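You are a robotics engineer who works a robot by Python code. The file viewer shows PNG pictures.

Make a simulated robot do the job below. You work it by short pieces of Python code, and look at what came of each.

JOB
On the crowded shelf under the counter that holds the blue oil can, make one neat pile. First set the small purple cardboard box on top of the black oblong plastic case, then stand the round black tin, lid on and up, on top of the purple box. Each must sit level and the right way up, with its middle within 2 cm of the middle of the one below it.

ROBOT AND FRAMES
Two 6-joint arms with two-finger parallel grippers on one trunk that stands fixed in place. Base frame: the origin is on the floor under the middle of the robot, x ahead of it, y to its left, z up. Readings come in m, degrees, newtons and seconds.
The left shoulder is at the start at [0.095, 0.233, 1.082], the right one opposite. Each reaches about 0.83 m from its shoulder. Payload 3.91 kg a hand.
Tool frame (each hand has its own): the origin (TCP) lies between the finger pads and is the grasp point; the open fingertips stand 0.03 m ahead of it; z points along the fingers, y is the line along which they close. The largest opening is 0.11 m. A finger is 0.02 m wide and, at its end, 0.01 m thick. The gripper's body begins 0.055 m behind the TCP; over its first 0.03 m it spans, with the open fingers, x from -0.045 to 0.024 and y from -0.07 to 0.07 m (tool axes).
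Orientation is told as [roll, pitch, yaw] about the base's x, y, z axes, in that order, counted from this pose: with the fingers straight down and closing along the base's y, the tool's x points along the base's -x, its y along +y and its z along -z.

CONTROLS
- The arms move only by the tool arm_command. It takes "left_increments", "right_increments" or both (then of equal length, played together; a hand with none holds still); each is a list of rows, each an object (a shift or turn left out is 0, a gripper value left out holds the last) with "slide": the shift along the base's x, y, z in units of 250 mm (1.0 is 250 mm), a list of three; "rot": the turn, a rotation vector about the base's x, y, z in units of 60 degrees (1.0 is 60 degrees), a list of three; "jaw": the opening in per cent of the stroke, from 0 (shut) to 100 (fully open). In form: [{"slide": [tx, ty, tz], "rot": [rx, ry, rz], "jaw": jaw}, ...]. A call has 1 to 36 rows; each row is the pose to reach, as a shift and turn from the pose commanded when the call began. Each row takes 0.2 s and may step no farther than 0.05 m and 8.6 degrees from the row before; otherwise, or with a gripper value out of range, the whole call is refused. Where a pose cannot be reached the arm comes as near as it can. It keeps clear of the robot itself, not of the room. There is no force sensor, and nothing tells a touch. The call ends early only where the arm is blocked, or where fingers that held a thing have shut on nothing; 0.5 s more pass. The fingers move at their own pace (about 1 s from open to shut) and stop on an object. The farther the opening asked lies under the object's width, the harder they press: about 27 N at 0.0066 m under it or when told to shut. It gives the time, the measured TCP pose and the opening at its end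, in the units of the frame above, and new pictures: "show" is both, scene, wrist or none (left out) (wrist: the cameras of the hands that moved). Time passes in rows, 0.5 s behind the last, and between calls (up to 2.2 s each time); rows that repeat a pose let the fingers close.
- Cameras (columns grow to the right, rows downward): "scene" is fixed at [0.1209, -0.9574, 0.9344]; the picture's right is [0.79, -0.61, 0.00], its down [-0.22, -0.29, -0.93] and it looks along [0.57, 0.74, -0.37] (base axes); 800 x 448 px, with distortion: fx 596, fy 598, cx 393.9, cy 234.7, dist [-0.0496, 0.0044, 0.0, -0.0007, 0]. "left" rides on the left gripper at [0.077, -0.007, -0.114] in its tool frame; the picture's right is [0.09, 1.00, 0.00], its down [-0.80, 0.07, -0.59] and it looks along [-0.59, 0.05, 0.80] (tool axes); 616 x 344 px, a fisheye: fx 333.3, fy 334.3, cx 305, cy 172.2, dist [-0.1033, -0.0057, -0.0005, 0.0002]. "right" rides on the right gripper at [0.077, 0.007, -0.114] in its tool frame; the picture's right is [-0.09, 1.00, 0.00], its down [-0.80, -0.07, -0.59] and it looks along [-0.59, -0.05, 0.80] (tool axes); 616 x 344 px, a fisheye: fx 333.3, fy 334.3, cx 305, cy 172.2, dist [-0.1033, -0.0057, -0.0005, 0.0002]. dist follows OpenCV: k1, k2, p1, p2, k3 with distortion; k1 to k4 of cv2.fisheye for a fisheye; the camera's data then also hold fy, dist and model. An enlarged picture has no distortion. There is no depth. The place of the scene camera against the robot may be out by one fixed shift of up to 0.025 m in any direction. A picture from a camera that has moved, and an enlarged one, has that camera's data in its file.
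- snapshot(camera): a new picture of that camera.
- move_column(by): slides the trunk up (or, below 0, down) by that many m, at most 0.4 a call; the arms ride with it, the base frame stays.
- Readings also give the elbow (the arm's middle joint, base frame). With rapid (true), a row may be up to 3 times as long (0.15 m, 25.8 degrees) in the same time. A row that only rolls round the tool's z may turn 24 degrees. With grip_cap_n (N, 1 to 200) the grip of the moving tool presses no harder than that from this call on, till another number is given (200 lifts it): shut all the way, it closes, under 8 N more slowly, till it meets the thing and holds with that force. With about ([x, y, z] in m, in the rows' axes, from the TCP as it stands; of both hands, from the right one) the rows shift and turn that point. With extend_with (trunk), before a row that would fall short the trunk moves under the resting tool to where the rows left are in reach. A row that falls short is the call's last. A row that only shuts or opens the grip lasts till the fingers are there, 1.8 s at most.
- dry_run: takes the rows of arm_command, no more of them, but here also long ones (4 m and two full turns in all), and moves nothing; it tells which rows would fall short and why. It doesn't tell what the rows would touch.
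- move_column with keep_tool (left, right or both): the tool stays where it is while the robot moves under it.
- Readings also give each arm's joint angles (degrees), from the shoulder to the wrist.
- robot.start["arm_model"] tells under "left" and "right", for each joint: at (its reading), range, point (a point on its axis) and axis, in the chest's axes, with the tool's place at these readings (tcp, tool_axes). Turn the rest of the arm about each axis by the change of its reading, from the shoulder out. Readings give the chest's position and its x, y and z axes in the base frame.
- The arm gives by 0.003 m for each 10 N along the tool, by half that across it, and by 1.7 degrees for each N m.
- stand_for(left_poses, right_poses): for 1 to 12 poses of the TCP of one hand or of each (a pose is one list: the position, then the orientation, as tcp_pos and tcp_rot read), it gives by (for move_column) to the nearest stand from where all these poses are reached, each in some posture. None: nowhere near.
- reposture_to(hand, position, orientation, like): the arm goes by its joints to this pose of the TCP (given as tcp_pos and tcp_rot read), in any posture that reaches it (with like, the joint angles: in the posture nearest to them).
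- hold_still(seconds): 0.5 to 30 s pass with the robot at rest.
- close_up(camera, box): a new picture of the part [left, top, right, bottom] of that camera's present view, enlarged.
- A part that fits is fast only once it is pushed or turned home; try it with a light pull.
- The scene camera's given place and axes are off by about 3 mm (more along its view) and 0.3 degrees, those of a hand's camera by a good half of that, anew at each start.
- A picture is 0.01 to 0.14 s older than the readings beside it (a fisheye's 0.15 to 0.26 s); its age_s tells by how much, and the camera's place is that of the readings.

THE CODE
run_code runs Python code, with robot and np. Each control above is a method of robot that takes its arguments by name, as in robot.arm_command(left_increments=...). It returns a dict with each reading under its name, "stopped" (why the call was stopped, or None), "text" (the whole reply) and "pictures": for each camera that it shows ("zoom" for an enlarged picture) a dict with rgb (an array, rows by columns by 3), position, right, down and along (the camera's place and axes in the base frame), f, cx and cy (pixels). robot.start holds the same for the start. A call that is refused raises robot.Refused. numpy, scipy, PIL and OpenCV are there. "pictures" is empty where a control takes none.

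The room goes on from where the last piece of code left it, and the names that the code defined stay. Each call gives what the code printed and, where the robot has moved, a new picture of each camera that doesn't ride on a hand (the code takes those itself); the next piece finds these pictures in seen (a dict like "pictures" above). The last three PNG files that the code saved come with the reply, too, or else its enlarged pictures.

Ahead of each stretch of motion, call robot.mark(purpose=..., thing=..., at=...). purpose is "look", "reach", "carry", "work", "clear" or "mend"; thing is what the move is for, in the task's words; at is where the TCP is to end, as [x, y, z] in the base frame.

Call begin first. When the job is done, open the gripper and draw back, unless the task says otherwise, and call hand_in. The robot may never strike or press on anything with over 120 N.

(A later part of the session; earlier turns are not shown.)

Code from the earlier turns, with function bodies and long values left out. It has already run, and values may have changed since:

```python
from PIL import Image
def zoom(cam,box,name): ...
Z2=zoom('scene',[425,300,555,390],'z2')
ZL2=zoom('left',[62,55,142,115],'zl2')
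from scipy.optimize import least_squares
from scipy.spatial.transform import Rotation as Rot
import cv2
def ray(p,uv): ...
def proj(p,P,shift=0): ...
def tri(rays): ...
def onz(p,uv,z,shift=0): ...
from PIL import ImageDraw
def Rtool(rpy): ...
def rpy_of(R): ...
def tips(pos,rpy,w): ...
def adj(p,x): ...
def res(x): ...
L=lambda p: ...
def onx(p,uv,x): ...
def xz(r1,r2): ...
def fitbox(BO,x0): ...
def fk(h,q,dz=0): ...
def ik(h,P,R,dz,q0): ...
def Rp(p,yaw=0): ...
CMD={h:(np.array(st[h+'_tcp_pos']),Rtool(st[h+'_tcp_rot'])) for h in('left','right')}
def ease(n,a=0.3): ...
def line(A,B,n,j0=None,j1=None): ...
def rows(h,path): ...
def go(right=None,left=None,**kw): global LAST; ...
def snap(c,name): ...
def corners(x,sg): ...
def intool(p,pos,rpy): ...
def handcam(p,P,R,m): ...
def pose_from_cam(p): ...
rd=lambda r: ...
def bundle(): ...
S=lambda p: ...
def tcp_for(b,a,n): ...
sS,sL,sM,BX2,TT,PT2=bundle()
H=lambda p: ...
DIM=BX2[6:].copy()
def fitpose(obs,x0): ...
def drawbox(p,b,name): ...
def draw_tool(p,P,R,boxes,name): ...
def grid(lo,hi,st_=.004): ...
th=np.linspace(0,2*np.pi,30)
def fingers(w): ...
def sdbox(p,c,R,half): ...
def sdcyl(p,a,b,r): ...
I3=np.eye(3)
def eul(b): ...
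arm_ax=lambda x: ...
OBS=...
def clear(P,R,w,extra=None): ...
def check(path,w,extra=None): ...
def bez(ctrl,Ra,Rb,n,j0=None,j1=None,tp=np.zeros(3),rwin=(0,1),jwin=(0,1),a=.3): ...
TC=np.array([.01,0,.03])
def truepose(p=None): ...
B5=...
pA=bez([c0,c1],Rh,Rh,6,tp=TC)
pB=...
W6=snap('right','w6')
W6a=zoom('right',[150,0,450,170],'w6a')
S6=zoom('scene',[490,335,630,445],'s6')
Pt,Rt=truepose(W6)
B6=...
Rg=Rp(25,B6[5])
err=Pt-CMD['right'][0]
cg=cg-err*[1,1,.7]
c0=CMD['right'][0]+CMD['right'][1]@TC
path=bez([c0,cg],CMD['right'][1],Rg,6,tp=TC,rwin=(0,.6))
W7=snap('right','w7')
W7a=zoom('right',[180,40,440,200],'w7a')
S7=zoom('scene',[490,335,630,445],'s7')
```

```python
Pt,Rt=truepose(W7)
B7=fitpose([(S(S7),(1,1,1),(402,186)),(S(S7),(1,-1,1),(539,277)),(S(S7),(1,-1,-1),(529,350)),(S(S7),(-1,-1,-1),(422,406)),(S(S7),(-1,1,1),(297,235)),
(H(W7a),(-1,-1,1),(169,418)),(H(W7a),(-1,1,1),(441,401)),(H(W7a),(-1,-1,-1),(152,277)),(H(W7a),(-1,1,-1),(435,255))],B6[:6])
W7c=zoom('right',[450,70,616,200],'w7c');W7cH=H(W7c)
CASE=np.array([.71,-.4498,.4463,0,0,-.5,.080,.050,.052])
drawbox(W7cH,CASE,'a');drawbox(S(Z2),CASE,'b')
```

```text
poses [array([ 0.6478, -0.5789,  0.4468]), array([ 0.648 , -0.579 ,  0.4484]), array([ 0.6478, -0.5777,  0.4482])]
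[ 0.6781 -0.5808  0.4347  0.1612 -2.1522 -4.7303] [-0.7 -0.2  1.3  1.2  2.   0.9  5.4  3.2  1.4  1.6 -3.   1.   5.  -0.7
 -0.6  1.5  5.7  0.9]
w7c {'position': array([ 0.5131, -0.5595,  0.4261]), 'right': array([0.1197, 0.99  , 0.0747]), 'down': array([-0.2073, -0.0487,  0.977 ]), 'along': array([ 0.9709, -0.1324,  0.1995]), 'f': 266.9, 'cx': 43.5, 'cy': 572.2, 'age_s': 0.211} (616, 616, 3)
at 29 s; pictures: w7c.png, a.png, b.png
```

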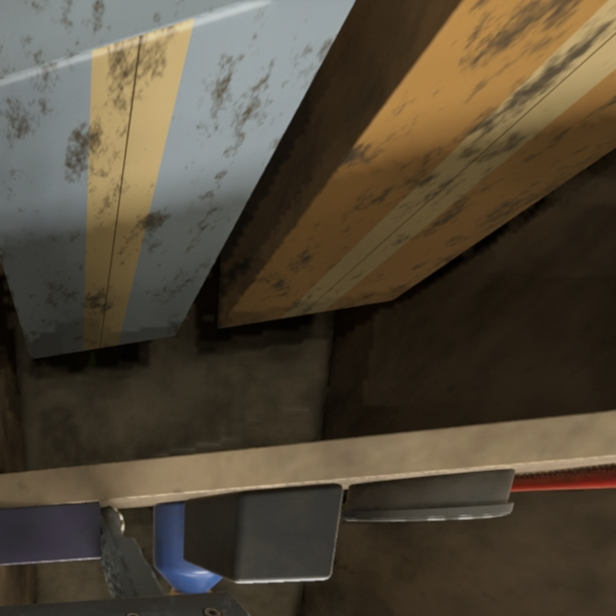

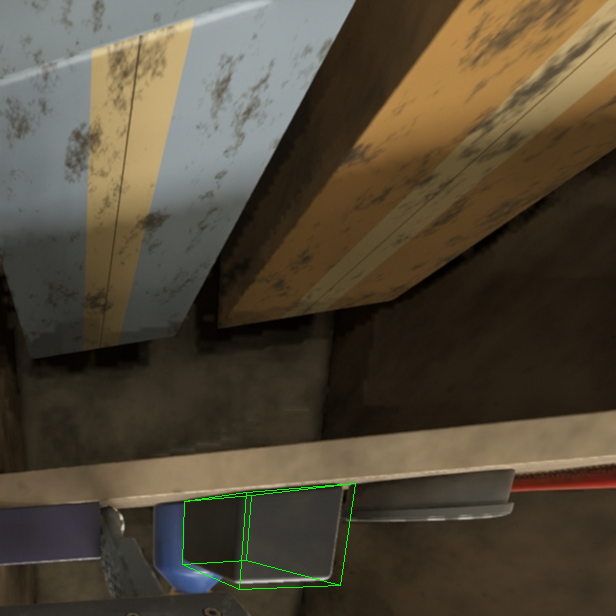

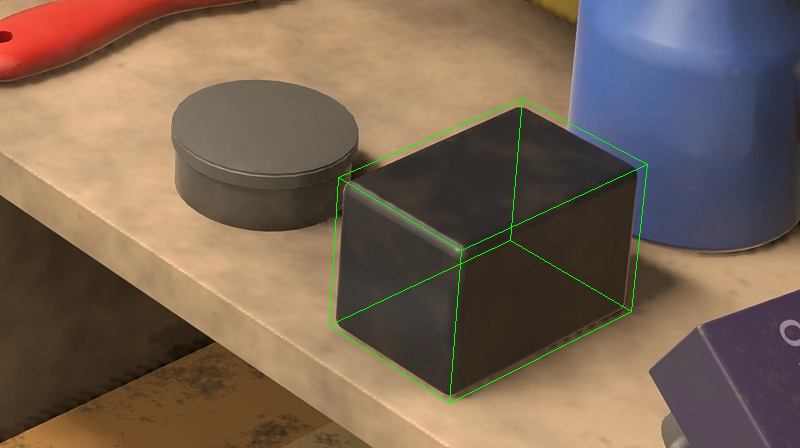

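```python
Pc,Rc=CMD['right'];PGRASP=(Pc.copy(),Rc.copy())
bc=np.array([B7[0],B7[1],.4203+DIM[2]/2]);TB=Rc.T@(bc-Pc)
Rpl=Rot.from_euler('z',-.4-B7[5],degrees=True).as_matrix()@Rc
tgt=np.array([.7102,-.4500,bc[2]+.0525])
path=bez([bc,bc+[-.005,0,.075],[.675,-.55,.53],[.712,-.445,.535],tgt],Rc,Rpl,14,tp=TB,rwin=(.15,.8))
held=TB+grid(-DIM/2,DIM/2)@Rot.from_euler('z',B7[5],degrees=True).as_matrix().T@Rc
check(path,.059,held);t=robot.dry_run(right_increments=rows('right',path))['text'];print(t)
ok=all(min(v for k,v in clear(P,R,.059,held).items() if k!='box')>=7 for P,R,_ in path[2:-2])
if ok and 'every row' in t:
    robot.mark(purpose='carry',thing='small purple cardboard box',at=[float(v) for v in path[-1][0]])
    r=go(right=path)
    W8=snap('right','w8');W8a=zoom('right',[200,20,420,180],'w8a');S8=zoom('scene',[455,285,575,385],'s8')
```

```text
[ 0.6476 -0.5789  0.4493] [ 19.  52.  73.  57. -33.  -7.] 0.0 {'wall': 28, 'shelf': 3, 'case': 61, 'spout': 152, 'can': 118, 'armat': -1, 'handle': 7, 'box': -3}
[ 0.6472 -0.5787  0.4569] [ 19.  53.  74.  56. -34.  -6.] 0.0 {'wall': 28, 'shelf': 10, 'case': 61, 'spout': 147, 'can': 118, 'armat': -1, 'handle': 8, 'box': -10}
[ 0.6465 -0.5776  0.4694] [ 19.  54.  76.  56. -35.  -4.] 0.0 {'wall': 30, 'shelf': 23, 'case': 61, 'spout': 139, 'can': 118, 'armat': 3, 'handle': 12, 'box': -8}
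[ 0.6461 -0.5739  0.4866] [ 19.  56.  78.  55. -37.  -2.] 0.0 {'wall': 33, 'shelf': 40, 'case': 59, 'spout': 128, 'can': 116, 'armat': 16, 'handle': 25, 'box': 9}
[ 0.6469 -0.5647  0.5053] [ 20.  57.  80.  54. -39.   1.] 0.0 {'wall': 42, 'shelf': 58, 'case': 53, 'spout': 114, 'can': 109, 'armat': 34, 'handle': 46, 'box': 28}
[ 0.6499 -0.5498  0.5195] [ 21.  57.  83.  52. -42.   3.] 0.0 {'wall': 57, 'shelf': 73, 'case': 45, 'spout': 97, 'can': 97, 'armat': 46, 'handle': 66, 'box': 42}
[ 0.6545 -0.5314  0.5281] [ 22.  56.  85.  50. -44.   5.] 0.0 {'wall': 72, 'shelf': 81, 'case': 39, 'spout': 79, 'can': 83, 'armat': 51, 'handle': 84, 'box': 51}
[ 0.6601 -0.5118  0.5322] [ 24.  54.  87.  47. -47.   7.] 0.0 {'wall': 86, 'shelf': 85, 'case': 35, 'spout': 64, 'can': 68, 'armat': 52, 'handle': 100, 'box': 56}
[ 0.6662 -0.4919  0.5323] [ 25.  51.  89.  44. -49.   8.] 0.0 {'wall': 103, 'shelf': 85, 'case': 34, 'spout': 57, 'can': 56, 'armat': 53, 'handle': 116, 'box': 64}
[ 0.6725 -0.4726  0.5281] [ 26.  48.  89.  42. -50.   8.] 0.0 {'wall': 121, 'shelf': 81, 'case': 30, 'spout': 53, 'can': 48, 'armat': 55, 'handle': 129, 'box': 69}
[ 0.6773 -0.458   0.5196] [ 26.  45.  90.  39. -51.   8.] 0.0 {'wall': 135, 'shelf': 73, 'case': 22, 'spout': 48, 'can': 43, 'armat': 57, 'handle': 137, 'box': 73}
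[ 0.6796 -0.4514  0.5093] [ 26.  44.  89.  37. -50.   8.] 0.0 {'wall': 141, 'shelf': 62, 'case': 11, 'spout': 49, 'can': 41, 'armat': 55, 'handle': 139, 'box': 73}
[ 0.6799 -0.4503  0.5018] [ 26.  43.  89.  37. -49.   8.] 0.0 {'wall': 142, 'shelf': 55, 'case': 4, 'spout': 52, 'can': 41, 'armat': 51, 'handle': 138, 'box': 70}
[ 0.6799 -0.4505  0.4993] [ 25.  43.  89.  37. -49.   7.] 0.0 {'wall': 142, 'shelf': 52, 'case': 1, 'spout': 54, 'can': 41, 'armat': 50, 'handle': 137, 'box': 69}
every row is in reach
at 29 s; pictures: scene
```

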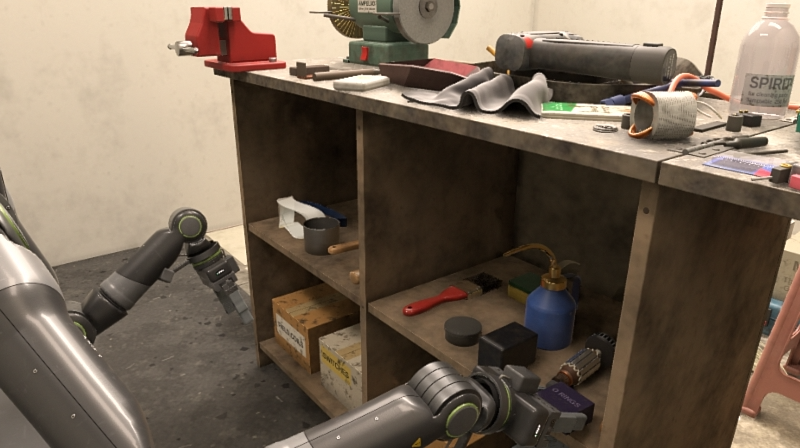

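```python
path=bez([bc,bc+[-.012,-.012,.066],[.675,-.55,.515],[.712,-.445,.528],tgt],Rc,Rpl,14,tp=TB,rwin=(.15,.8))
print([(clear(P,R,.059,held)['armat'],clear(P,R,.059,held)['case'],clear(P,R,.059,held)['handle']) for P,R,_ in path])
t=robot.dry_run(right_increments=rows('right',path))['text'];print(t)
if 'every row' in t and all(clear(P,R,.059,held)['case']>=7 for P,R,_ in path[:-2]):
    robot.mark(purpose='carry',thing='small purple cardboard box',at=[float(v) for v in path[-1][0]])
    r=go(right=path)
    W8=snap('right','w8');W8a=zoom('right',[200,20,420,180],'w8a');S8=zoom('scene',[455,285,575,385],'s8')
```

```text
[(-1, 62, 6), (0, 63, 7), (5, 64, 9), (16, 63, 22), (31, 54, 42), (41, 42, 61), (44, 32, 77), (44, 26, 93), (45, 26, 109), (49, 24, 124), (54, 19, 134), (54, 11, 138), (51, 4, 138), (50, 1, 137)]
every row is in reach
time_s: 31.8
left_tcp_pos: [0.5017, 0.1099, 0.3496]
left_tcp_rot: [-15.2, -17.8, 0.2]
left_width: 0.1101
left_joint angles: [17.2, -10.6, 0.0, 109.7, 4.0, -107.2, 5.3]
left_elbow: [0.1986, 0.163, 0.3713]
right_tcp_pos: [0.6792, -0.4511, 0.5009]
right_tcp_rot: [0.1, -65.1, -0.7]
right_width: 0.0587
right_joint angles: [25.0, 43.3, 0.0, 90.2, 36.0, -49.6, 8.8]
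right_elbow: [0.2356, -0.4683, 0.4778]
right joints allow a turn about the tool's z of: [160.0, -180.0]
trunk travel left (down, up): [-0.189, 0.751]
chest position: [0.0029, -0.0015, 0.6947]
chest axes: [[1.0, 0.0, -0.0037], [0.0, 1.0, 0.0016], [0.0037, -0.0016, 1.0]]
cmd [ 0.6799 -0.4505  0.4993] [  0.     -65.      -0.3083]
w8a {'position': array([ 0.5426, -0.4408,  0.4792]), 'right': array([0.048 , 0.9956, 0.0802]), 'down': array([-0.2018, -0.069 ,  0.977 ]), 'along': array([ 0.9782, -0.0631,  0.1977]), 'f': 795.2, 'cx': 292.2, 'cy': 511.7, 'age_s': 0.204} (616, 616, 3)
s8 {'position': array([ 0.1209, -0.9574,  0.9344]), 'right': array([ 0.7946, -0.6071,  0.    ]), 'down': array([-0.222 , -0.2906, -0.9307]), 'along': array([ 0.5651,  0.7396, -0.3657]), 'f': 2645.9, 'cx': -141.3, 'cy': -222.7, 'age_s': 0.075} (448, 800, 3)
at 32 s; pictures: scene, w8.png, w8a.png, s8.png
```

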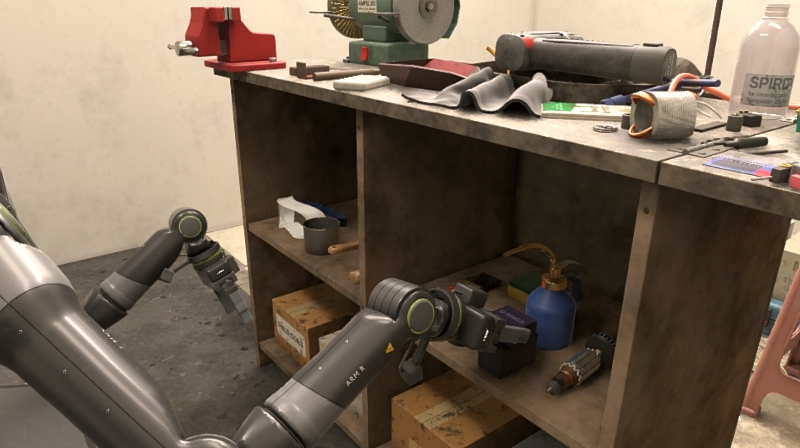

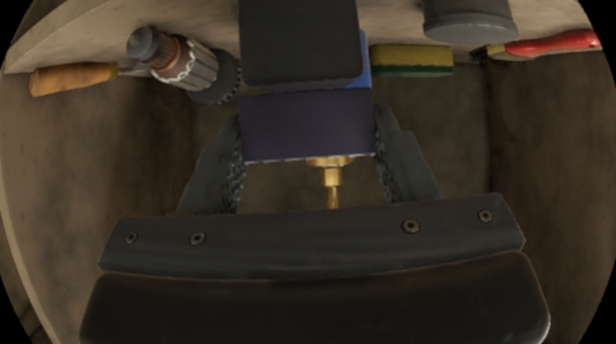

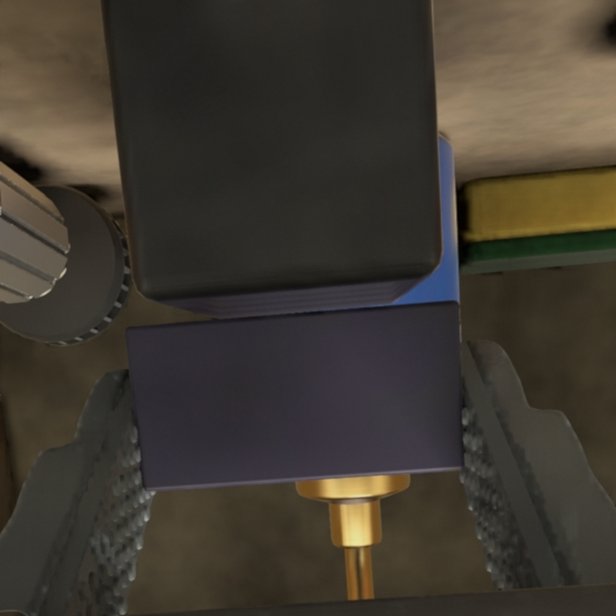

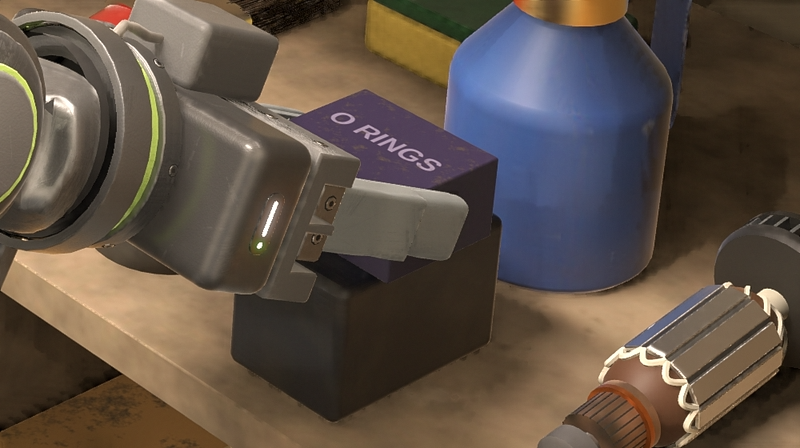

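```python
Pt,Rt=truepose(W8)
B8=fitpose([(S(S8),(1,1,1),(366,88)),(S(S8),(1,-1,1),(498,160)),(S(S8),(1,-1,-1),(491,236)),(S(S8),(-1,-1,-1),(385,283)),
(H(W8a),(-1,-1,1),(144,490)),(H(W8a),(-1,1,1),(463,470)),(H(W8a),(-1,-1,-1),(125,327)),(H(W8a),(-1,1,-1),(458,300))],[.71,-.45,.487,0,0,0])
TIN=np.array([.7088,-.3533]);TR=.031
def drawtin(p,c,z0,name):
    im=Image.fromarray(p['rgb']);d=ImageDraw.Draw(im)
    for z,rr in((z0,TR-.001),(z0+.0231,TR)):
        q=proj(p,np.c_[c[0]+rr*np.cos(th),c[1]+rr*np.sin(th),z+0*th]);d.line([tuple(a) for a in q],fill='lime')
    im.save(name+'.png')
drawtin(S(Z2),TIN,.4203,'a');drawtin(H(W8),TIN,.4203,'b');drawtin(adj(ZL2,sL),TIN,.4203,'c')
BOXNOW=np.r_[B8[0],B8[1],.4708+DIM[2]/2,0,0,-.4,DIM]
OBS['case']=lambda p:sdbox(p,np.array([.71,-.45,.4455]),I3,np.array([.039,.024,.0253]))
OBS['tin']=lambda p:sdcyl(p,(*TIN,.42),(*TIN,.4435),.0315)
for k in('handle','wall'):OBS.pop(k,None)
Pc,Rc=CMD['right'];Pd=Pc+[0,0,-.0027]
c0=Pd+Rc@TC;Rt_=Rp(25,0);cg=np.array([TIN[0]+.009,TIN[1],.4203+.003])
pA=[(Pc+[0,0,-.0015],Rc,None),(Pd,Rc,None),(Pd,Rc,.08)]
pB=bez([c0,c0+[-.075,-.004,.012],[.635,-.45,.49],[.64,-.33,.475],[.655,-.354,.45],cg],Rc,Rt_,16,tp=TC,a=.25)
check(pA+pB,.059);print(robot.dry_run(right_increments=rows('right',pA+pB))['text'])
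```

```text
poses [array([ 0.6799, -0.4505,  0.4993]), array([ 0.6792, -0.4511,  0.5009]), array([ 0.6783, -0.4494,  0.501 ])]
[ 0.7103 -0.4507  0.4865  0.4269 -0.7885 -0.7661] [ 0.6  1.1  1.9 -0.4  1.2  0.7  5.6  2.4 -2.9  1.2  4.8 -0.4 -1.8 -0.1
  4.4  0.9]
[ 0.6799 -0.4505  0.4978] [ 25.  43.  89.  37. -49.   7.] 0.0 {'shelf': 56, 'case': 7, 'spout': 55, 'can': 65, 'armat': 55, 'box': 0, 'tin': 42}
[ 0.6799 -0.4505  0.4966] [ 25.  43.  89.  36. -49.   7.] 0.0 {'shelf': 55, 'case': 6, 'spout': 55, 'can': 65, 'armat': 54, 'box': 0, 'tin': 41}
[ 0.6799 -0.4505  0.4966] [ 25.  43.  89.  36. -49.   7.] 0.0 {'shelf': 55, 'case': 16, 'spout': 55, 'can': 68, 'armat': 47, 'box': 10, 'tin': 35}
[ 0.6776 -0.4506  0.497 ] [ 25.  43.  89.  37. -49.   8.] 0.0 {'shelf': 55, 'case': 16, 'spout': 57, 'can': 70, 'armat': 47, 'box': 10, 'tin': 36}
[ 0.671  -0.4509  0.4981] [ 24.  44.  91.  37. -49.   9.] 0.0 {'shelf': 56, 'case': 16, 'spout': 62, 'can': 76, 'armat': 48, 'box': 10, 'tin': 38}
[ 0.6598 -0.4511  0.4999] [ 22.  45.  93.  37. -49.  10.] 0.0 {'shelf': 58, 'case': 16, 'spout': 71, 'can': 87, 'armat': 51, 'box': 10, 'tin': 42}
[ 0.6442 -0.45    0.5026] [ 20.  47.  97.  37. -50.  13.] 0.0 {'shelf': 61, 'case': 19, 'spout': 85, 'can': 102, 'armat': 57, 'box': 15, 'tin': 48}
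[ 0.6283 -0.4423  0.5048] [ 17.  48. 101.  35. -51.  16.] 0.0 {'shelf': 63, 'case': 25, 'spout': 99, 'can': 120, 'armat': 70, 'box': 27, 'tin': 55}
[ 0.6204 -0.4264  0.5042] [ 16.  46. 105.  33. -53.  18.] 0.0 {'shelf': 63, 'case': 30, 'spout': 105, 'can': 125, 'armat': 84, 'box': 34, 'tin': 54}
[ 0.619  -0.4086  0.5012] [ 17.  43. 106.  30. -55.  19.] 0.0 {'shelf': 61, 'case': 30, 'spout': 105, 'can': 125, 'armat': 96, 'box': 36, 'tin': 51}
[ 0.621  -0.3913  0.4966] [ 17.  40. 107.  27. -57.  18.] 0.0 {'shelf': 56, 'case': 26, 'spout': 108, 'can': 123, 'armat': 107, 'box': 34, 'tin': 46}
[ 0.626  -0.3753  0.49  ] [ 18.  36. 107.  24. -58.  17.] 0.0 {'shelf': 48, 'case': 19, 'spout': 113, 'can': 118, 'armat': 117, 'box': 29, 'tin': 40}
[ 0.6347 -0.3621  0.4813] [ 19.  32. 106.  21. -58.  15.] 0.0 {'shelf': 39, 'case': 16, 'spout': 117, 'can': 112, 'armat': 124, 'box': 22, 'tin': 33}
[ 0.6475 -0.3547  0.471 ] [ 20.  30. 103.  20. -57.  13.] 0.0 {'shelf': 29, 'case': 21, 'spout': 117, 'can': 101, 'armat': 127, 'box': 18, 'tin': 24}
[ 0.6625 -0.3527  0.4612] [ 22.  28.  99.  19. -55.  11.] 0.0 {'shelf': 19, 'case': 19, 'spout': 114, 'can': 87, 'armat': 126, 'box': 20, 'tin': 13}
[ 0.6764 -0.3529  0.4536] [ 23.  27.  95.  19. -53.  10.] 0.0 {'shelf': 12, 'case': 18, 'spout': 112, 'can': 73, 'armat': 121, 'box': 16, 'tin': 8}
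[ 0.6866 -0.3532  0.4487] [ 25.  26.  92.  19. -51.   9.] 0.0 {'shelf': 7, 'case': 18, 'spout': 112, 'can': 64, 'armat': 118, 'box': 16, 'tin': 8}
[ 0.6928 -0.3533  0.4459] [ 25.  26.  90.  19. -50.   8.] 0.0 {'shelf': 4, 'case': 18, 'spout': 111, 'can': 58, 'armat': 117, 'box': 16, 'tin': 8}
[ 0.6948 -0.3533  0.445 ] [ 26.  26.  90.  19. -50.   8.] 0.0 {'shelf': 3, 'case': 18, 'spout': 111, 'can': 56, 'armat': 117, 'box': 16, 'tin': 9}
every row is in reach
at 32 s; pictures: scene, a.png, b.png, c.png
```

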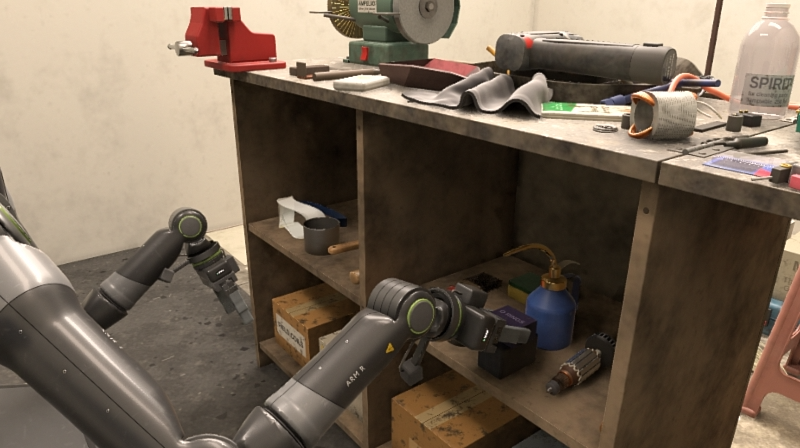

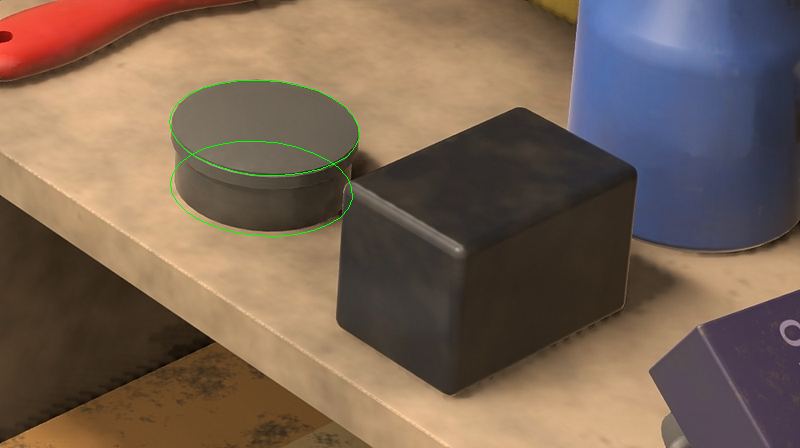

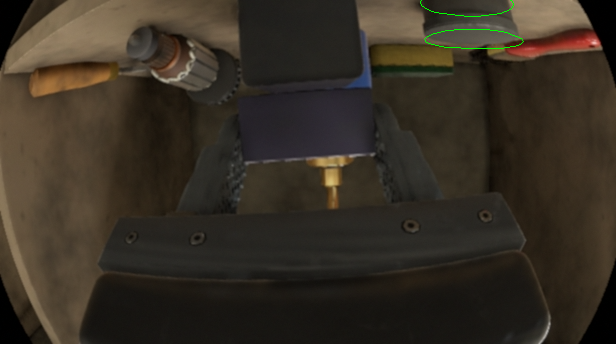

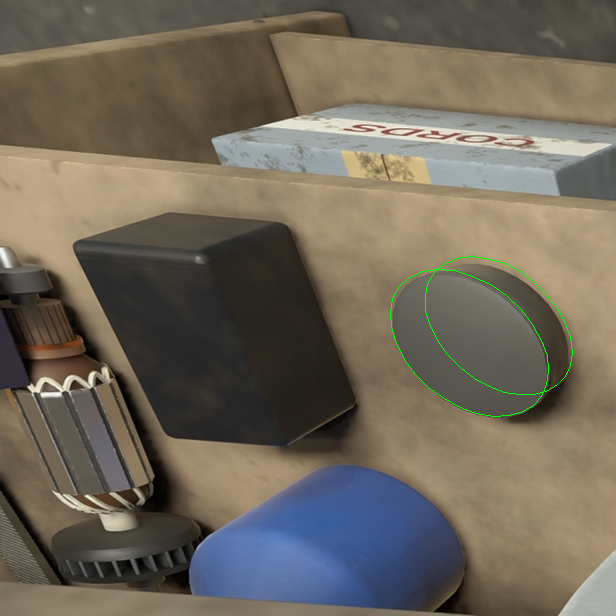

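```python
cg=np.array([TIN[0]+.009,-.3543,.4243])
pB=bez([c0,c0+[-.075,-.004,.012],[.635,-.45,.49],[.64,-.33,.475],[.655,-.355,.45],cg],Rc,Rt_,16,tp=TC,a=.25)
robot.mark(purpose='carry',thing='small purple cardboard box',at=[float(v) for v in Pd])
r=go(right=pA)
if r['right_width']>.077 and not r['stopped']:
    robot.mark(purpose='reach',thing='round black tin',at=[float(v) for v in pB[-1][0]])
    r=go(right=pB)
W9=snap('right','w9');W9a=zoom('right',[180,40,440,200],'w9a');S9=zoom('scene',[425,285,565,385],'s9')
```

```text
time_s: 33.0
left_tcp_pos: [0.5017, 0.1099, 0.3496]
left_tcp_rot: [-15.2, -17.8, 0.2]
left_width: 0.1101
left_joint angles: [17.2, -10.6, 0.0, 109.7, 4.0, -107.2, 5.3]
left_elbow: [0.1984, 0.1659, 0.3692]
right_tcp_pos: [0.6788, -0.4505, 0.4982]
right_tcp_rot: [0.1, -65.2, -0.2]
right_width: 0.0796
right_joint angles: [24.7, 43.4, 0.0, 89.9, 36.8, -49.0, 7.9]
right_elbow: [0.232, -0.4664, 0.4777]
right joints allow a turn about the tool's z of: [160.0, -180.0]
trunk travel left (down, up): [-0.189, 0.751]
chest position: [0.0029, -0.0015, 0.6946]
chest axes: [[1.0, 0.0001, -0.0037], [-0.0001, 1.0, 0.0016], [0.0037, -0.0016, 1.0]]
cmd [ 0.6799 -0.4505  0.4966] [  0.     -65.      -0.3083]
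time_s: 36.7
left_tcp_pos: [0.5017, 0.1099, 0.3495]
left_tcp_rot: [-15.2, -17.8, 0.2]
left_width: 0.1101
left_joint angles: [17.2, -10.6, 0.0, 109.7, 3.9, -107.2, 5.2]
left_elbow: [0.1974, 0.1664, 0.37]
right_tcp_pos: [0.6939, -0.3541, 0.4483]
right_tcp_rot: [0.1, -65.2, -0.2]
right_width: 0.0796
right_joint angles: [25.3, 26.1, 0.0, 91.3, 19.1, -50.8, 8.6]
right_elbow: [0.2539, -0.3774, 0.4231]
right joints allow a turn about the tool's z of: [160.0, -180.0]
trunk travel left (down, up): [-0.189, 0.751]
chest position: [0.0039, -0.0012, 0.694]
chest axes: [[1.0, 0.0, -0.0038], [0.0, 1.0, 0.0012], [0.0038, -0.0012, 1.0]]
cmd [ 0.6948 -0.3543  0.446 ] [  0. -65.  -0.]
w9a {'position': array([ 0.5584, -0.3453,  0.4259]), 'right': array([0.0389, 0.9959, 0.0815]), 'down': array([-0.2017, -0.0721,  0.9768]), 'along': array([ 0.9787, -0.0545,  0.198 ]), 'f': 675.9, 'cx': 294.0, 'cy': 434.5, 'age_s': 0.185} (616, 616, 3)
s9 {'position': array([ 0.1209, -0.9574,  0.9344]), 'right': array([ 0.7946, -0.6071,  0.    ]), 'down': array([-0.222 , -0.2906, -0.9307]), 'along': array([ 0.5651,  0.7396, -0.3657]), 'f': 2648.2, 'cx': -52.5, 'cy': -223.0, 'age_s': 0.09} (448, 800, 3)
at 37 s; pictures: scene, w9.png, w9a.png, s9.png
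```

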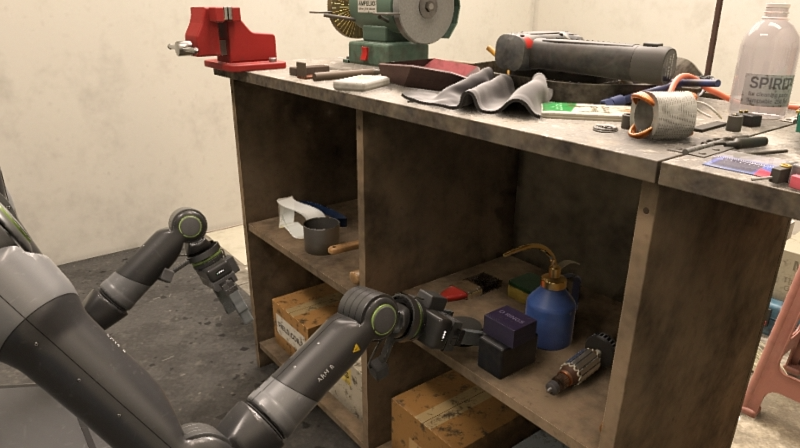

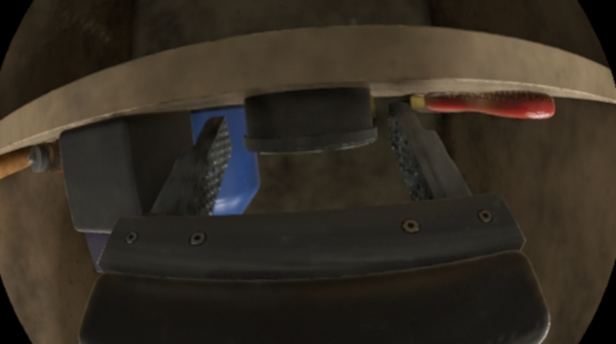

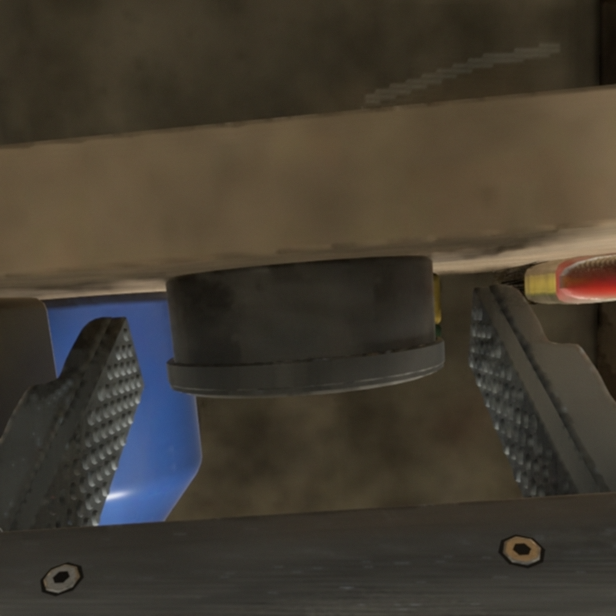

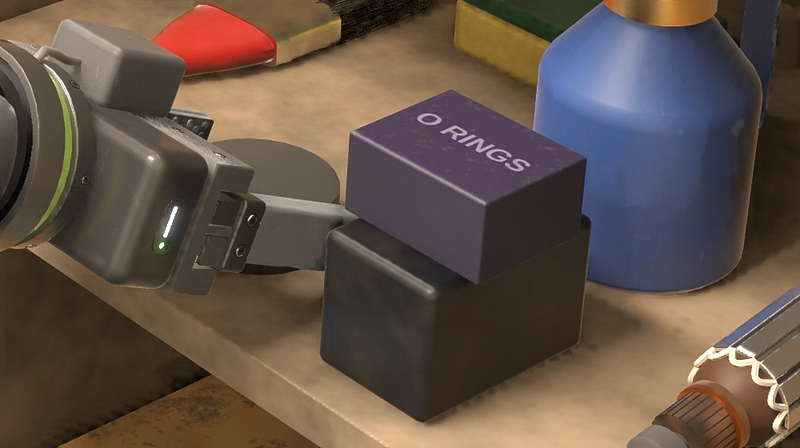

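```python
Pc,Rc=CMD['right']
robot.mark(purpose='reach',thing='round black tin',at=[float(v) for v in Pc+[.002,0,-.001]])
r=go(right=[(Pc+[.002,0,-.001],Rc,.074),(Pc+[.002,0,-.001],Rc,.05)],grip_cap_n=16)
W10=snap('right','w10');W10a=zoom('right',[180,40,440,200],'w10a');S10=zoom('scene',[425,285,565,385],'s10')
Pt,Rt=truepose(W10)
def fitflat(obs,z):
    s=least_squares(lambda x:np.concatenate([proj(p,corners(np.r_[x[0],x[1],z,0,0,x[2],DIM],[s]))[0]-uv for p,s,uv in obs]),[.71,-.45,0]);print(s.x,np.round(s.fun,1));return s.x
b9=fitflat([(S(S9),(1,1,1),(451,89)),(S(S9),(1,-1,1),(587,158)),(S(S9),(-1,1,1),(349,131)),(S(S9),(-1,-1,1),(485,204)),(S(S9),(-1,-1,-1),(478,285))],.4708+DIM[2]/2)
Pc,Rc=CMD['right'];Pe=Pc+[.7102-TIN[0],-.4503+.3540,.0498+.0293+.002]
path=bez([Pc,Pc+[-.004,.008,.095],Pc+[-.004,-.015,.115],Pe+[0,-.004,.04],Pe],Rc,Rc,13)
held=(np.vstack([np.c_[TIN[0]+rr*np.cos(th),-.354+rr*np.sin(th),z+0*th] for z in(.421,.432,.4434) for rr in(.031,.015)])-Pc)@Rc
OBS.pop('tin');check(path,.061,held);print(robot.dry_run(right_increments=rows('right',path))['text'])
```

```text
time_s: 37.9
left_tcp_pos: [0.5017, 0.11, 0.3496]
left_tcp_rot: [-15.2, -17.8, 0.2]
left_width: 0.1101
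left_joint angles: [17.2, -10.6, 0.0, 109.7, 4.0, -107.2, 5.2]
left_elbow: [0.1974, 0.1664, 0.37]
right_tcp_pos: [0.6961, -0.3547, 0.4462]
right_tcp_rot: [0.4, -65.0, -0.5]
right_width: 0.0606
right_joint angles: [25.5, 26.0, 0.0, 90.7, 19.2, -50.6, 8.5]
right_elbow: [0.2545, -0.3763, 0.4227]
right joints allow a turn about the tool's z of: [160.0, -180.0]
trunk travel left (down, up): [-0.189, 0.751]
chest position: [0.0039, -0.0012, 0.694]
chest axes: [[1.0, 0.0, -0.0038], [0.0, 1.0, 0.0011], [0.0038, -0.0011, 1.0]]
cmd [ 0.6968 -0.3543  0.445 ] [  0. -65.  -0.]
w10a {'position': array([ 0.5597, -0.3455,  0.4241]), 'right': array([0.0385, 0.9958, 0.0827]), 'down': array([-0.1992, -0.0735,  0.9772]), 'along': array([ 0.9792, -0.0541,  0.1955]), 'f': 675.9, 'cx': 294.0, 'cy': 434.5, 'age_s': 0.206} (616, 616, 3)
s10 {'position': array([ 0.1209, -0.9574,  0.9344]), 'right': array([ 0.7946, -0.6071,  0.    ]), 'down': array([-0.222 , -0.2906, -0.9307]), 'along': array([ 0.5651,  0.7396, -0.3657]), 'f': 2648.2, 'cx': -52.5, 'cy': -223.0, 'age_s': 0.077} (448, 800, 3)
poses [array([ 0.6968, -0.3543,  0.445 ]), array([ 0.6961, -0.3547,  0.4462]), array([ 0.6956, -0.3528,  0.4456])]
[ 0.7112 -0.4484  0.1415] [-0.3  1.  -1.5  0.3  2.   0.5 -0.1  0.2 -0.1 -1.3]
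[ 0.6967 -0.3541  0.4478] [ 26.  26.  90.  19. -50.   8.] 0.0 {'shelf': 3, 'case': 25, 'spout': 108, 'can': 58, 'armat': 125, 'box': 22}
[ 0.6964 -0.3535  0.4559] [ 26.  26.  90.  19. -51.   8.] 0.0 {'shelf': 12, 'case': 27, 'spout': 103, 'can': 59, 'armat': 126, 'box': 22}
[ 0.6958 -0.353   0.4695] [ 27.  27.  92.  20. -54.   9.] 0.0 {'shelf': 25, 'case': 27, 'spout': 94, 'can': 59, 'armat': 128, 'box': 22}
[ 0.6951 -0.3536  0.4884] [ 28.  28.  94.  20. -56.  10.] 0.0 {'shelf': 44, 'case': 28, 'spout': 81, 'can': 60, 'armat': 130, 'box': 22}
[ 0.6945 -0.3572  0.5093] [ 30.  30.  95.  22. -59.  11.] 0.0 {'shelf': 65, 'case': 33, 'spout': 64, 'can': 59, 'armat': 132, 'box': 18}
[ 0.6942 -0.3659  0.5285] [ 31.  32.  95.  24. -61.  12.] 0.0 {'shelf': 84, 'case': 41, 'spout': 50, 'can': 55, 'armat': 132, 'box': 16}
[ 0.6945 -0.3811  0.5431] [ 32.  35.  95.  27. -61.  12.] 0.0 {'shelf': 99, 'case': 50, 'spout': 37, 'can': 51, 'armat': 126, 'box': 21}
[ 0.6953 -0.4007  0.5509] [ 32.  39.  93.  30. -60.  11.] 0.0 {'shelf': 107, 'case': 56, 'spout': 28, 'can': 44, 'armat': 116, 'box': 27}
[ 0.6964 -0.4218  0.552 ] [ 32.  41.  91.  34. -58.  10.] 0.0 {'shelf': 108, 'case': 57, 'spout': 28, 'can': 37, 'armat': 102, 'box': 28}
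[ 0.6974 -0.4398  0.5465] [ 32.  43.  88.  37. -55.   8.] 0.0 {'shelf': 102, 'case': 52, 'spout': 28, 'can': 35, 'armat': 87, 'box': 22}
[ 0.6981 -0.449   0.5368] [ 31.  43.  87.  38. -53.   6.] 0.0 {'shelf': 92, 'case': 42, 'spout': 27, 'can': 34, 'armat': 74, 'box': 13}
[ 0.6982 -0.4507  0.5289] [ 30.  43.  86.  38. -52.   6.] 0.0 {'shelf': 85, 'case': 34, 'spout': 27, 'can': 35, 'armat': 66, 'box': 5}
[ 0.6982 -0.4506  0.5261] [ 30.  43.  86.  38. -52.   6.] 0.0 {'shelf': 82, 'case': 31, 'spout': 27, 'can': 35, 'armat': 64, 'box': 2}
every row is in reach
at 38 s; pictures: scene, w10.png, w10a.png, s10.png
```

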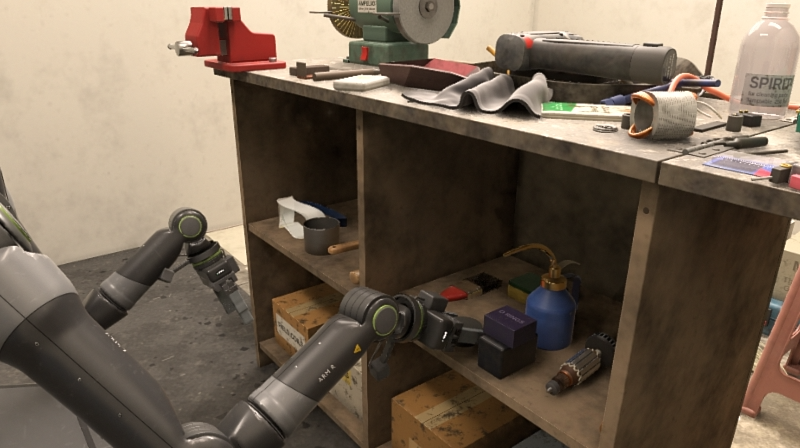

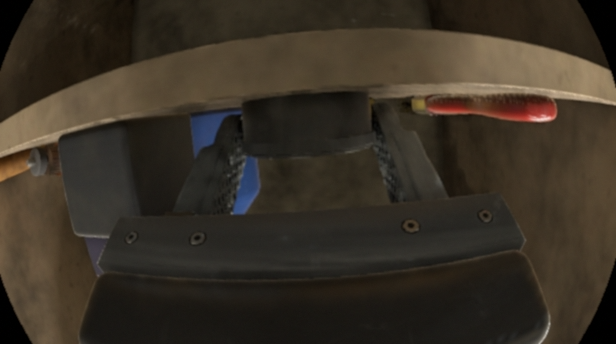

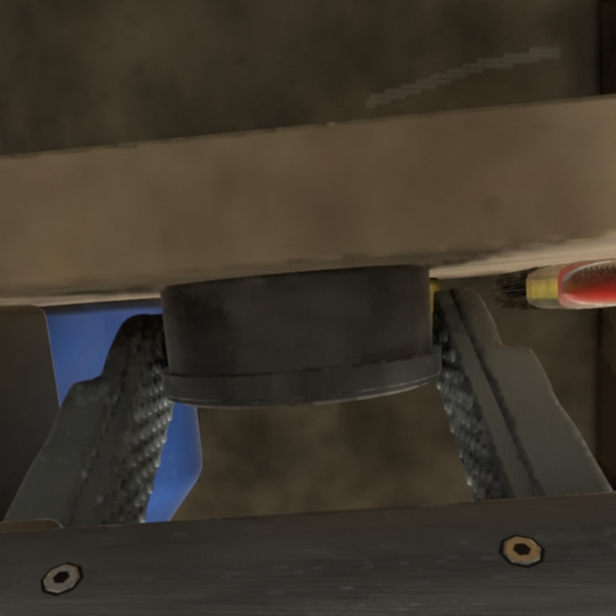

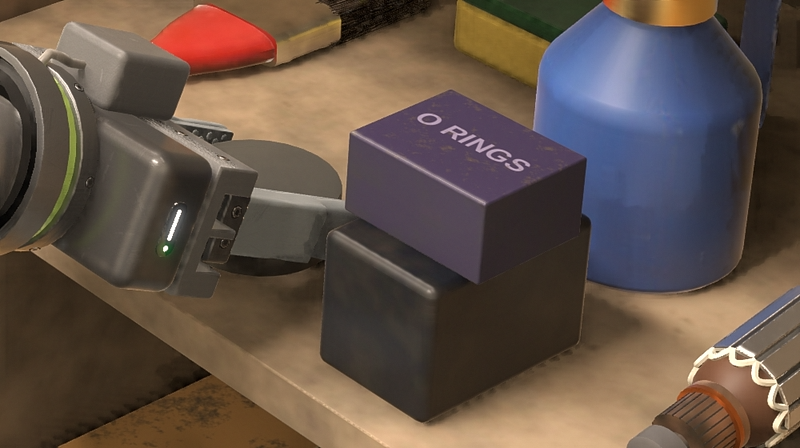

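```python
Pe=Pe+[0,.001,0]
path=bez([Pc,Pc+[-.004,.008,.092],Pc+[-.004,-.015,.108],Pe+[0,-.003,.032],Pe],Rc,Rc,13)
assert all(clear(P,R,.061,held)['box']>=9 for P,R,_ in path[:-2])
robot.mark(purpose='carry',thing='round black tin',at=[float(v) for v in Pe])
r=go(right=path)
W11=snap('right','w11');W11a=zoom('right',[200,20,420,180],'w11a');S11=zoom('scene',[445,270,575,385],'s11')
```

```text
time_s: 39.8
left_tcp_pos: [0.5017, 0.1099, 0.3495]
left_tcp_rot: [-15.2, -17.8, 0.2]
left_width: 0.1101
left_joint angles: [17.2, -10.6, 0.0, 109.7, 4.0, -107.2, 5.3]
left_elbow: [0.1974, 0.1664, 0.37]
right_tcp_pos: [0.6944, -0.3873, 0.5415]
right_tcp_rot: [0.4, -65.1, -0.3]
right_width: 0.0497
right_joint angles: [31.5, 36.7, 0.0, 95.4, 27.9, -60.4, 12.1]
right_elbow: [0.2726, -0.4286, 0.4707]
right joints allow a turn about the tool's z of: [160.0, -180.0]
trunk travel left (down, up): [-0.189, 0.751]
chest position: [0.004, -0.0014, 0.6939]
chest axes: [[1.0, 0.0, -0.0039], [0.0, 1.0, 0.0014], [0.0039, -0.0014, 1.0]]
stopped in row 8 (right hand): the held thing left the tool; the commanded pose is now the measured one
cmd [ 0.6944 -0.3873  0.5415] [  0.4 -65.1  -0.3]
w11a {'position': array([ 0.5588, -0.3802,  0.5188]), 'right': array([0.036 , 0.9959, 0.0827]), 'down': array([-0.2021, -0.0738,  0.9766]), 'along': array([ 0.9787, -0.0519,  0.1986]), 'f': 795.2, 'cx': 292.2, 'cy': 511.7, 'age_s': 0.211} (616, 616, 3)
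s11 {'position': array([ 0.1209, -0.9574,  0.9344]), 'right': array([ 0.7946, -0.6071,  0.    ]), 'down': array([-0.222 , -0.2906, -0.9307]), 'along': array([ 0.5651,  0.7396, -0.3657]), 'f': 2305.0, 'cx': -52.1, 'cy': -136.3, 'age_s': 0.083} (448, 800, 3)
at 40 s; pictures: scene, w11.png, w11a.png, s11.png
```

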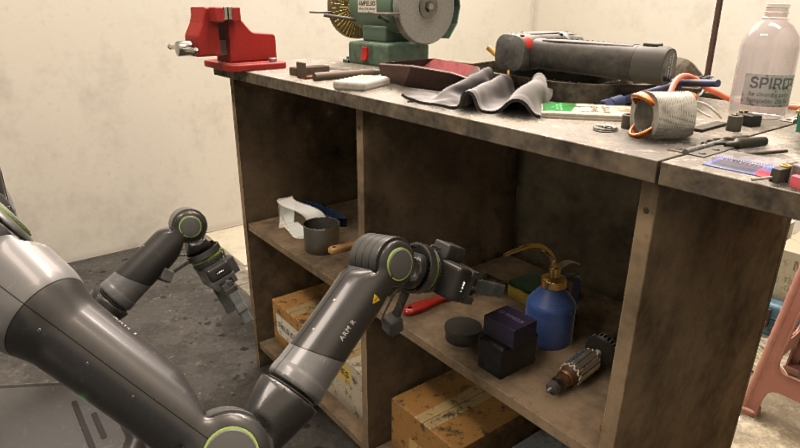

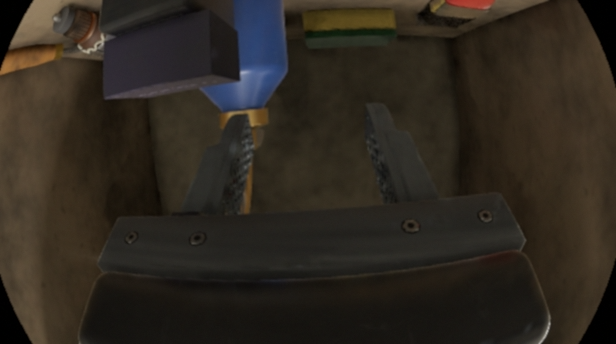

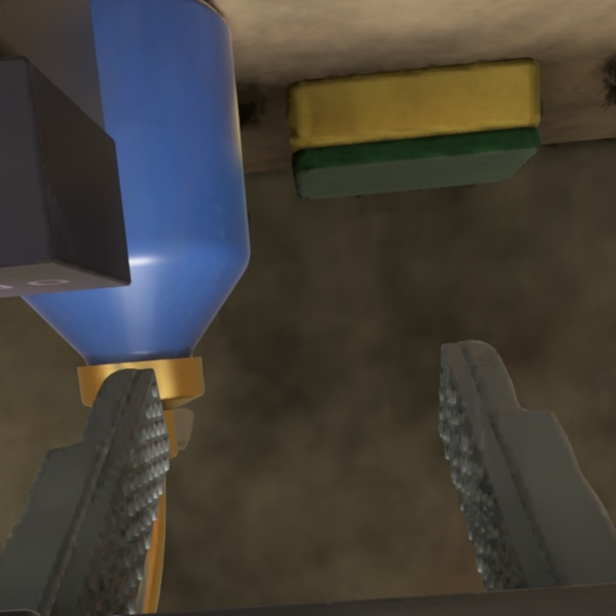

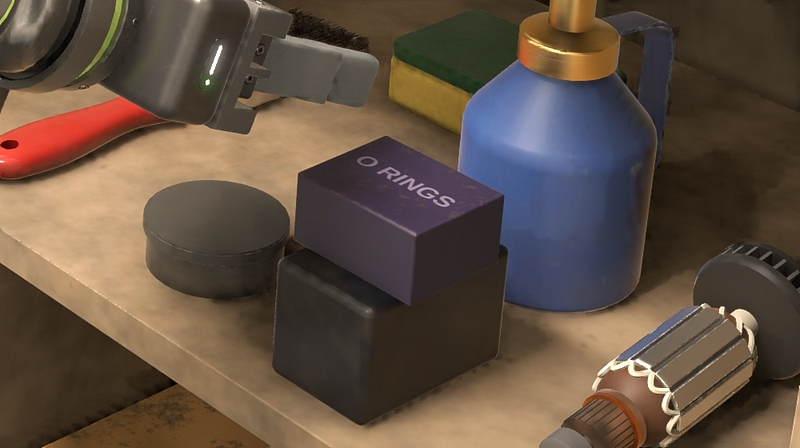

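```python
S11b=zoom('scene',[425,300,555,390],'s11b');drawtin(S(S11b),TIN,.4203,'a')
S11c=zoom('scene',[430,305,495,358],'s11c')
g=lambda a:(np.clip(a/255*1.0,0,1)**.5*255).astype('uint8')
Image.fromarray(g(S11c['rgb'])).save('s11c.png');Image.fromarray(np.hstack([g(W9a['rgb'])[200:500],g(W10a['rgb'])[200:500]])).save('b.png')
```

```text
s11b {'position': array([ 0.1209, -0.9574,  0.9344]), 'right': array([ 0.7946, -0.6071,  0.    ]), 'down': array([-0.222 , -0.2906, -0.9307]), 'along': array([ 0.5651,  0.7396, -0.3657]), 'f': 2941.8, 'cx': -77.6, 'cy': -321.8, 'age_s': 0.083} (448, 800, 3)
s11c {'position': array([ 0.1209, -0.9574,  0.9344]), 'right': array([ 0.7946, -0.6071,  0.    ]), 'down': array([-0.222 , -0.2906, -0.9307]), 'along': array([ 0.5651,  0.7396, -0.3657]), 'f': 5011.7, 'cx': -179.1, 'cy': -589.6, 'age_s': 0.083} (448, 800, 3)
at 40 s; pictures: a.png, s11c.png, b.png
```

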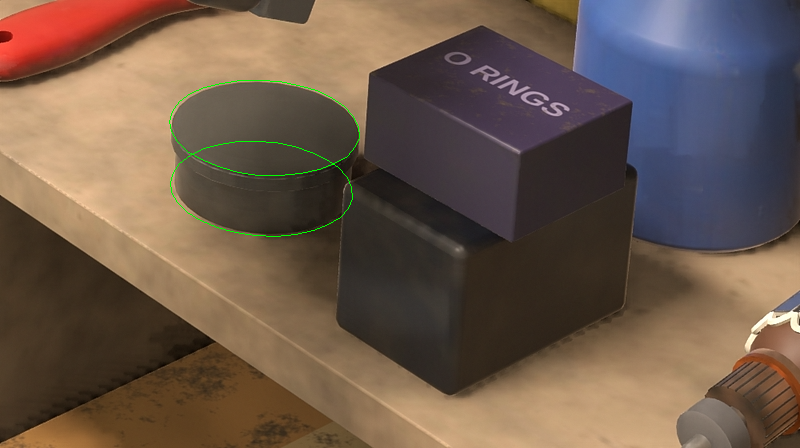

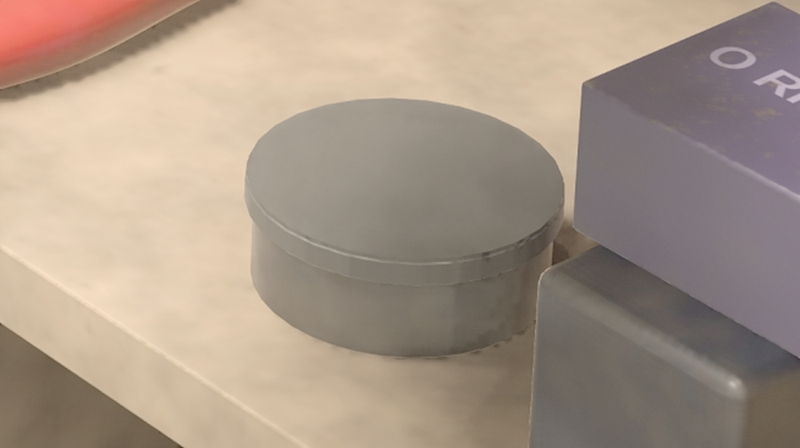

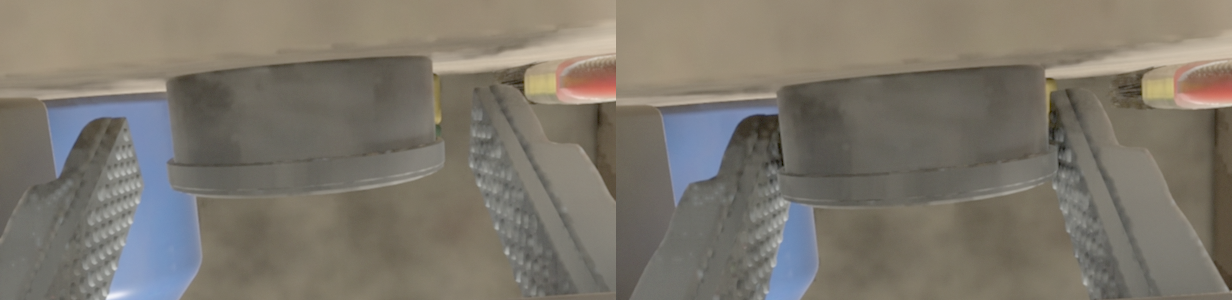

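```python
S11d=zoom('scene',[425,285,565,385],'s11d')
crop=lambda p:cv2.resize(g(p['rgb'])[100:300,170:370],None,fx=2.5,fy=2.5,interpolation=cv2.INTER_CUBIC)
Image.fromarray(np.hstack([crop(S9),crop(S10),crop(S11d)])).save('a.png')
for p in(S9,S10,S11d):
    a=p['rgb'].astype(float);d=cv2.GaussianBlur((a[...,0]-a[...,2])/(a.sum(2)+1),(0,0),1)
    print([125+int(np.argmin(np.diff(d[125:165,c]))) for c in(230,260,290,310)],[320+int(np.argmax(np.diff(d[r_,320:346]))) for r_ in(165,170,175)],[262+int(np.argmax(np.diff(d[262:285,c]))) for c in(255,270)])
```

```text
s11d {'position': array([ 0.1209, -0.9574,  0.9344]), 'right': array([ 0.7946, -0.6071,  0.    ]), 'down': array([-0.222 , -0.2906, -0.9307]), 'along': array([ 0.5651,  0.7396, -0.3657]), 'f': 2648.2, 'cx': -52.5, 'cy': -223.0, 'age_s': 0.083} (448, 800, 3)
[139, 139, 145, 153] [327, 332, 335] [263, 265]
[129, 140, 146, 153] [328, 332, 336] [273, 273]
[142, 142, 147, 155] [325, 330, 334] [274, 274]
at 40 s; pictures: s11d.png, a.png
```

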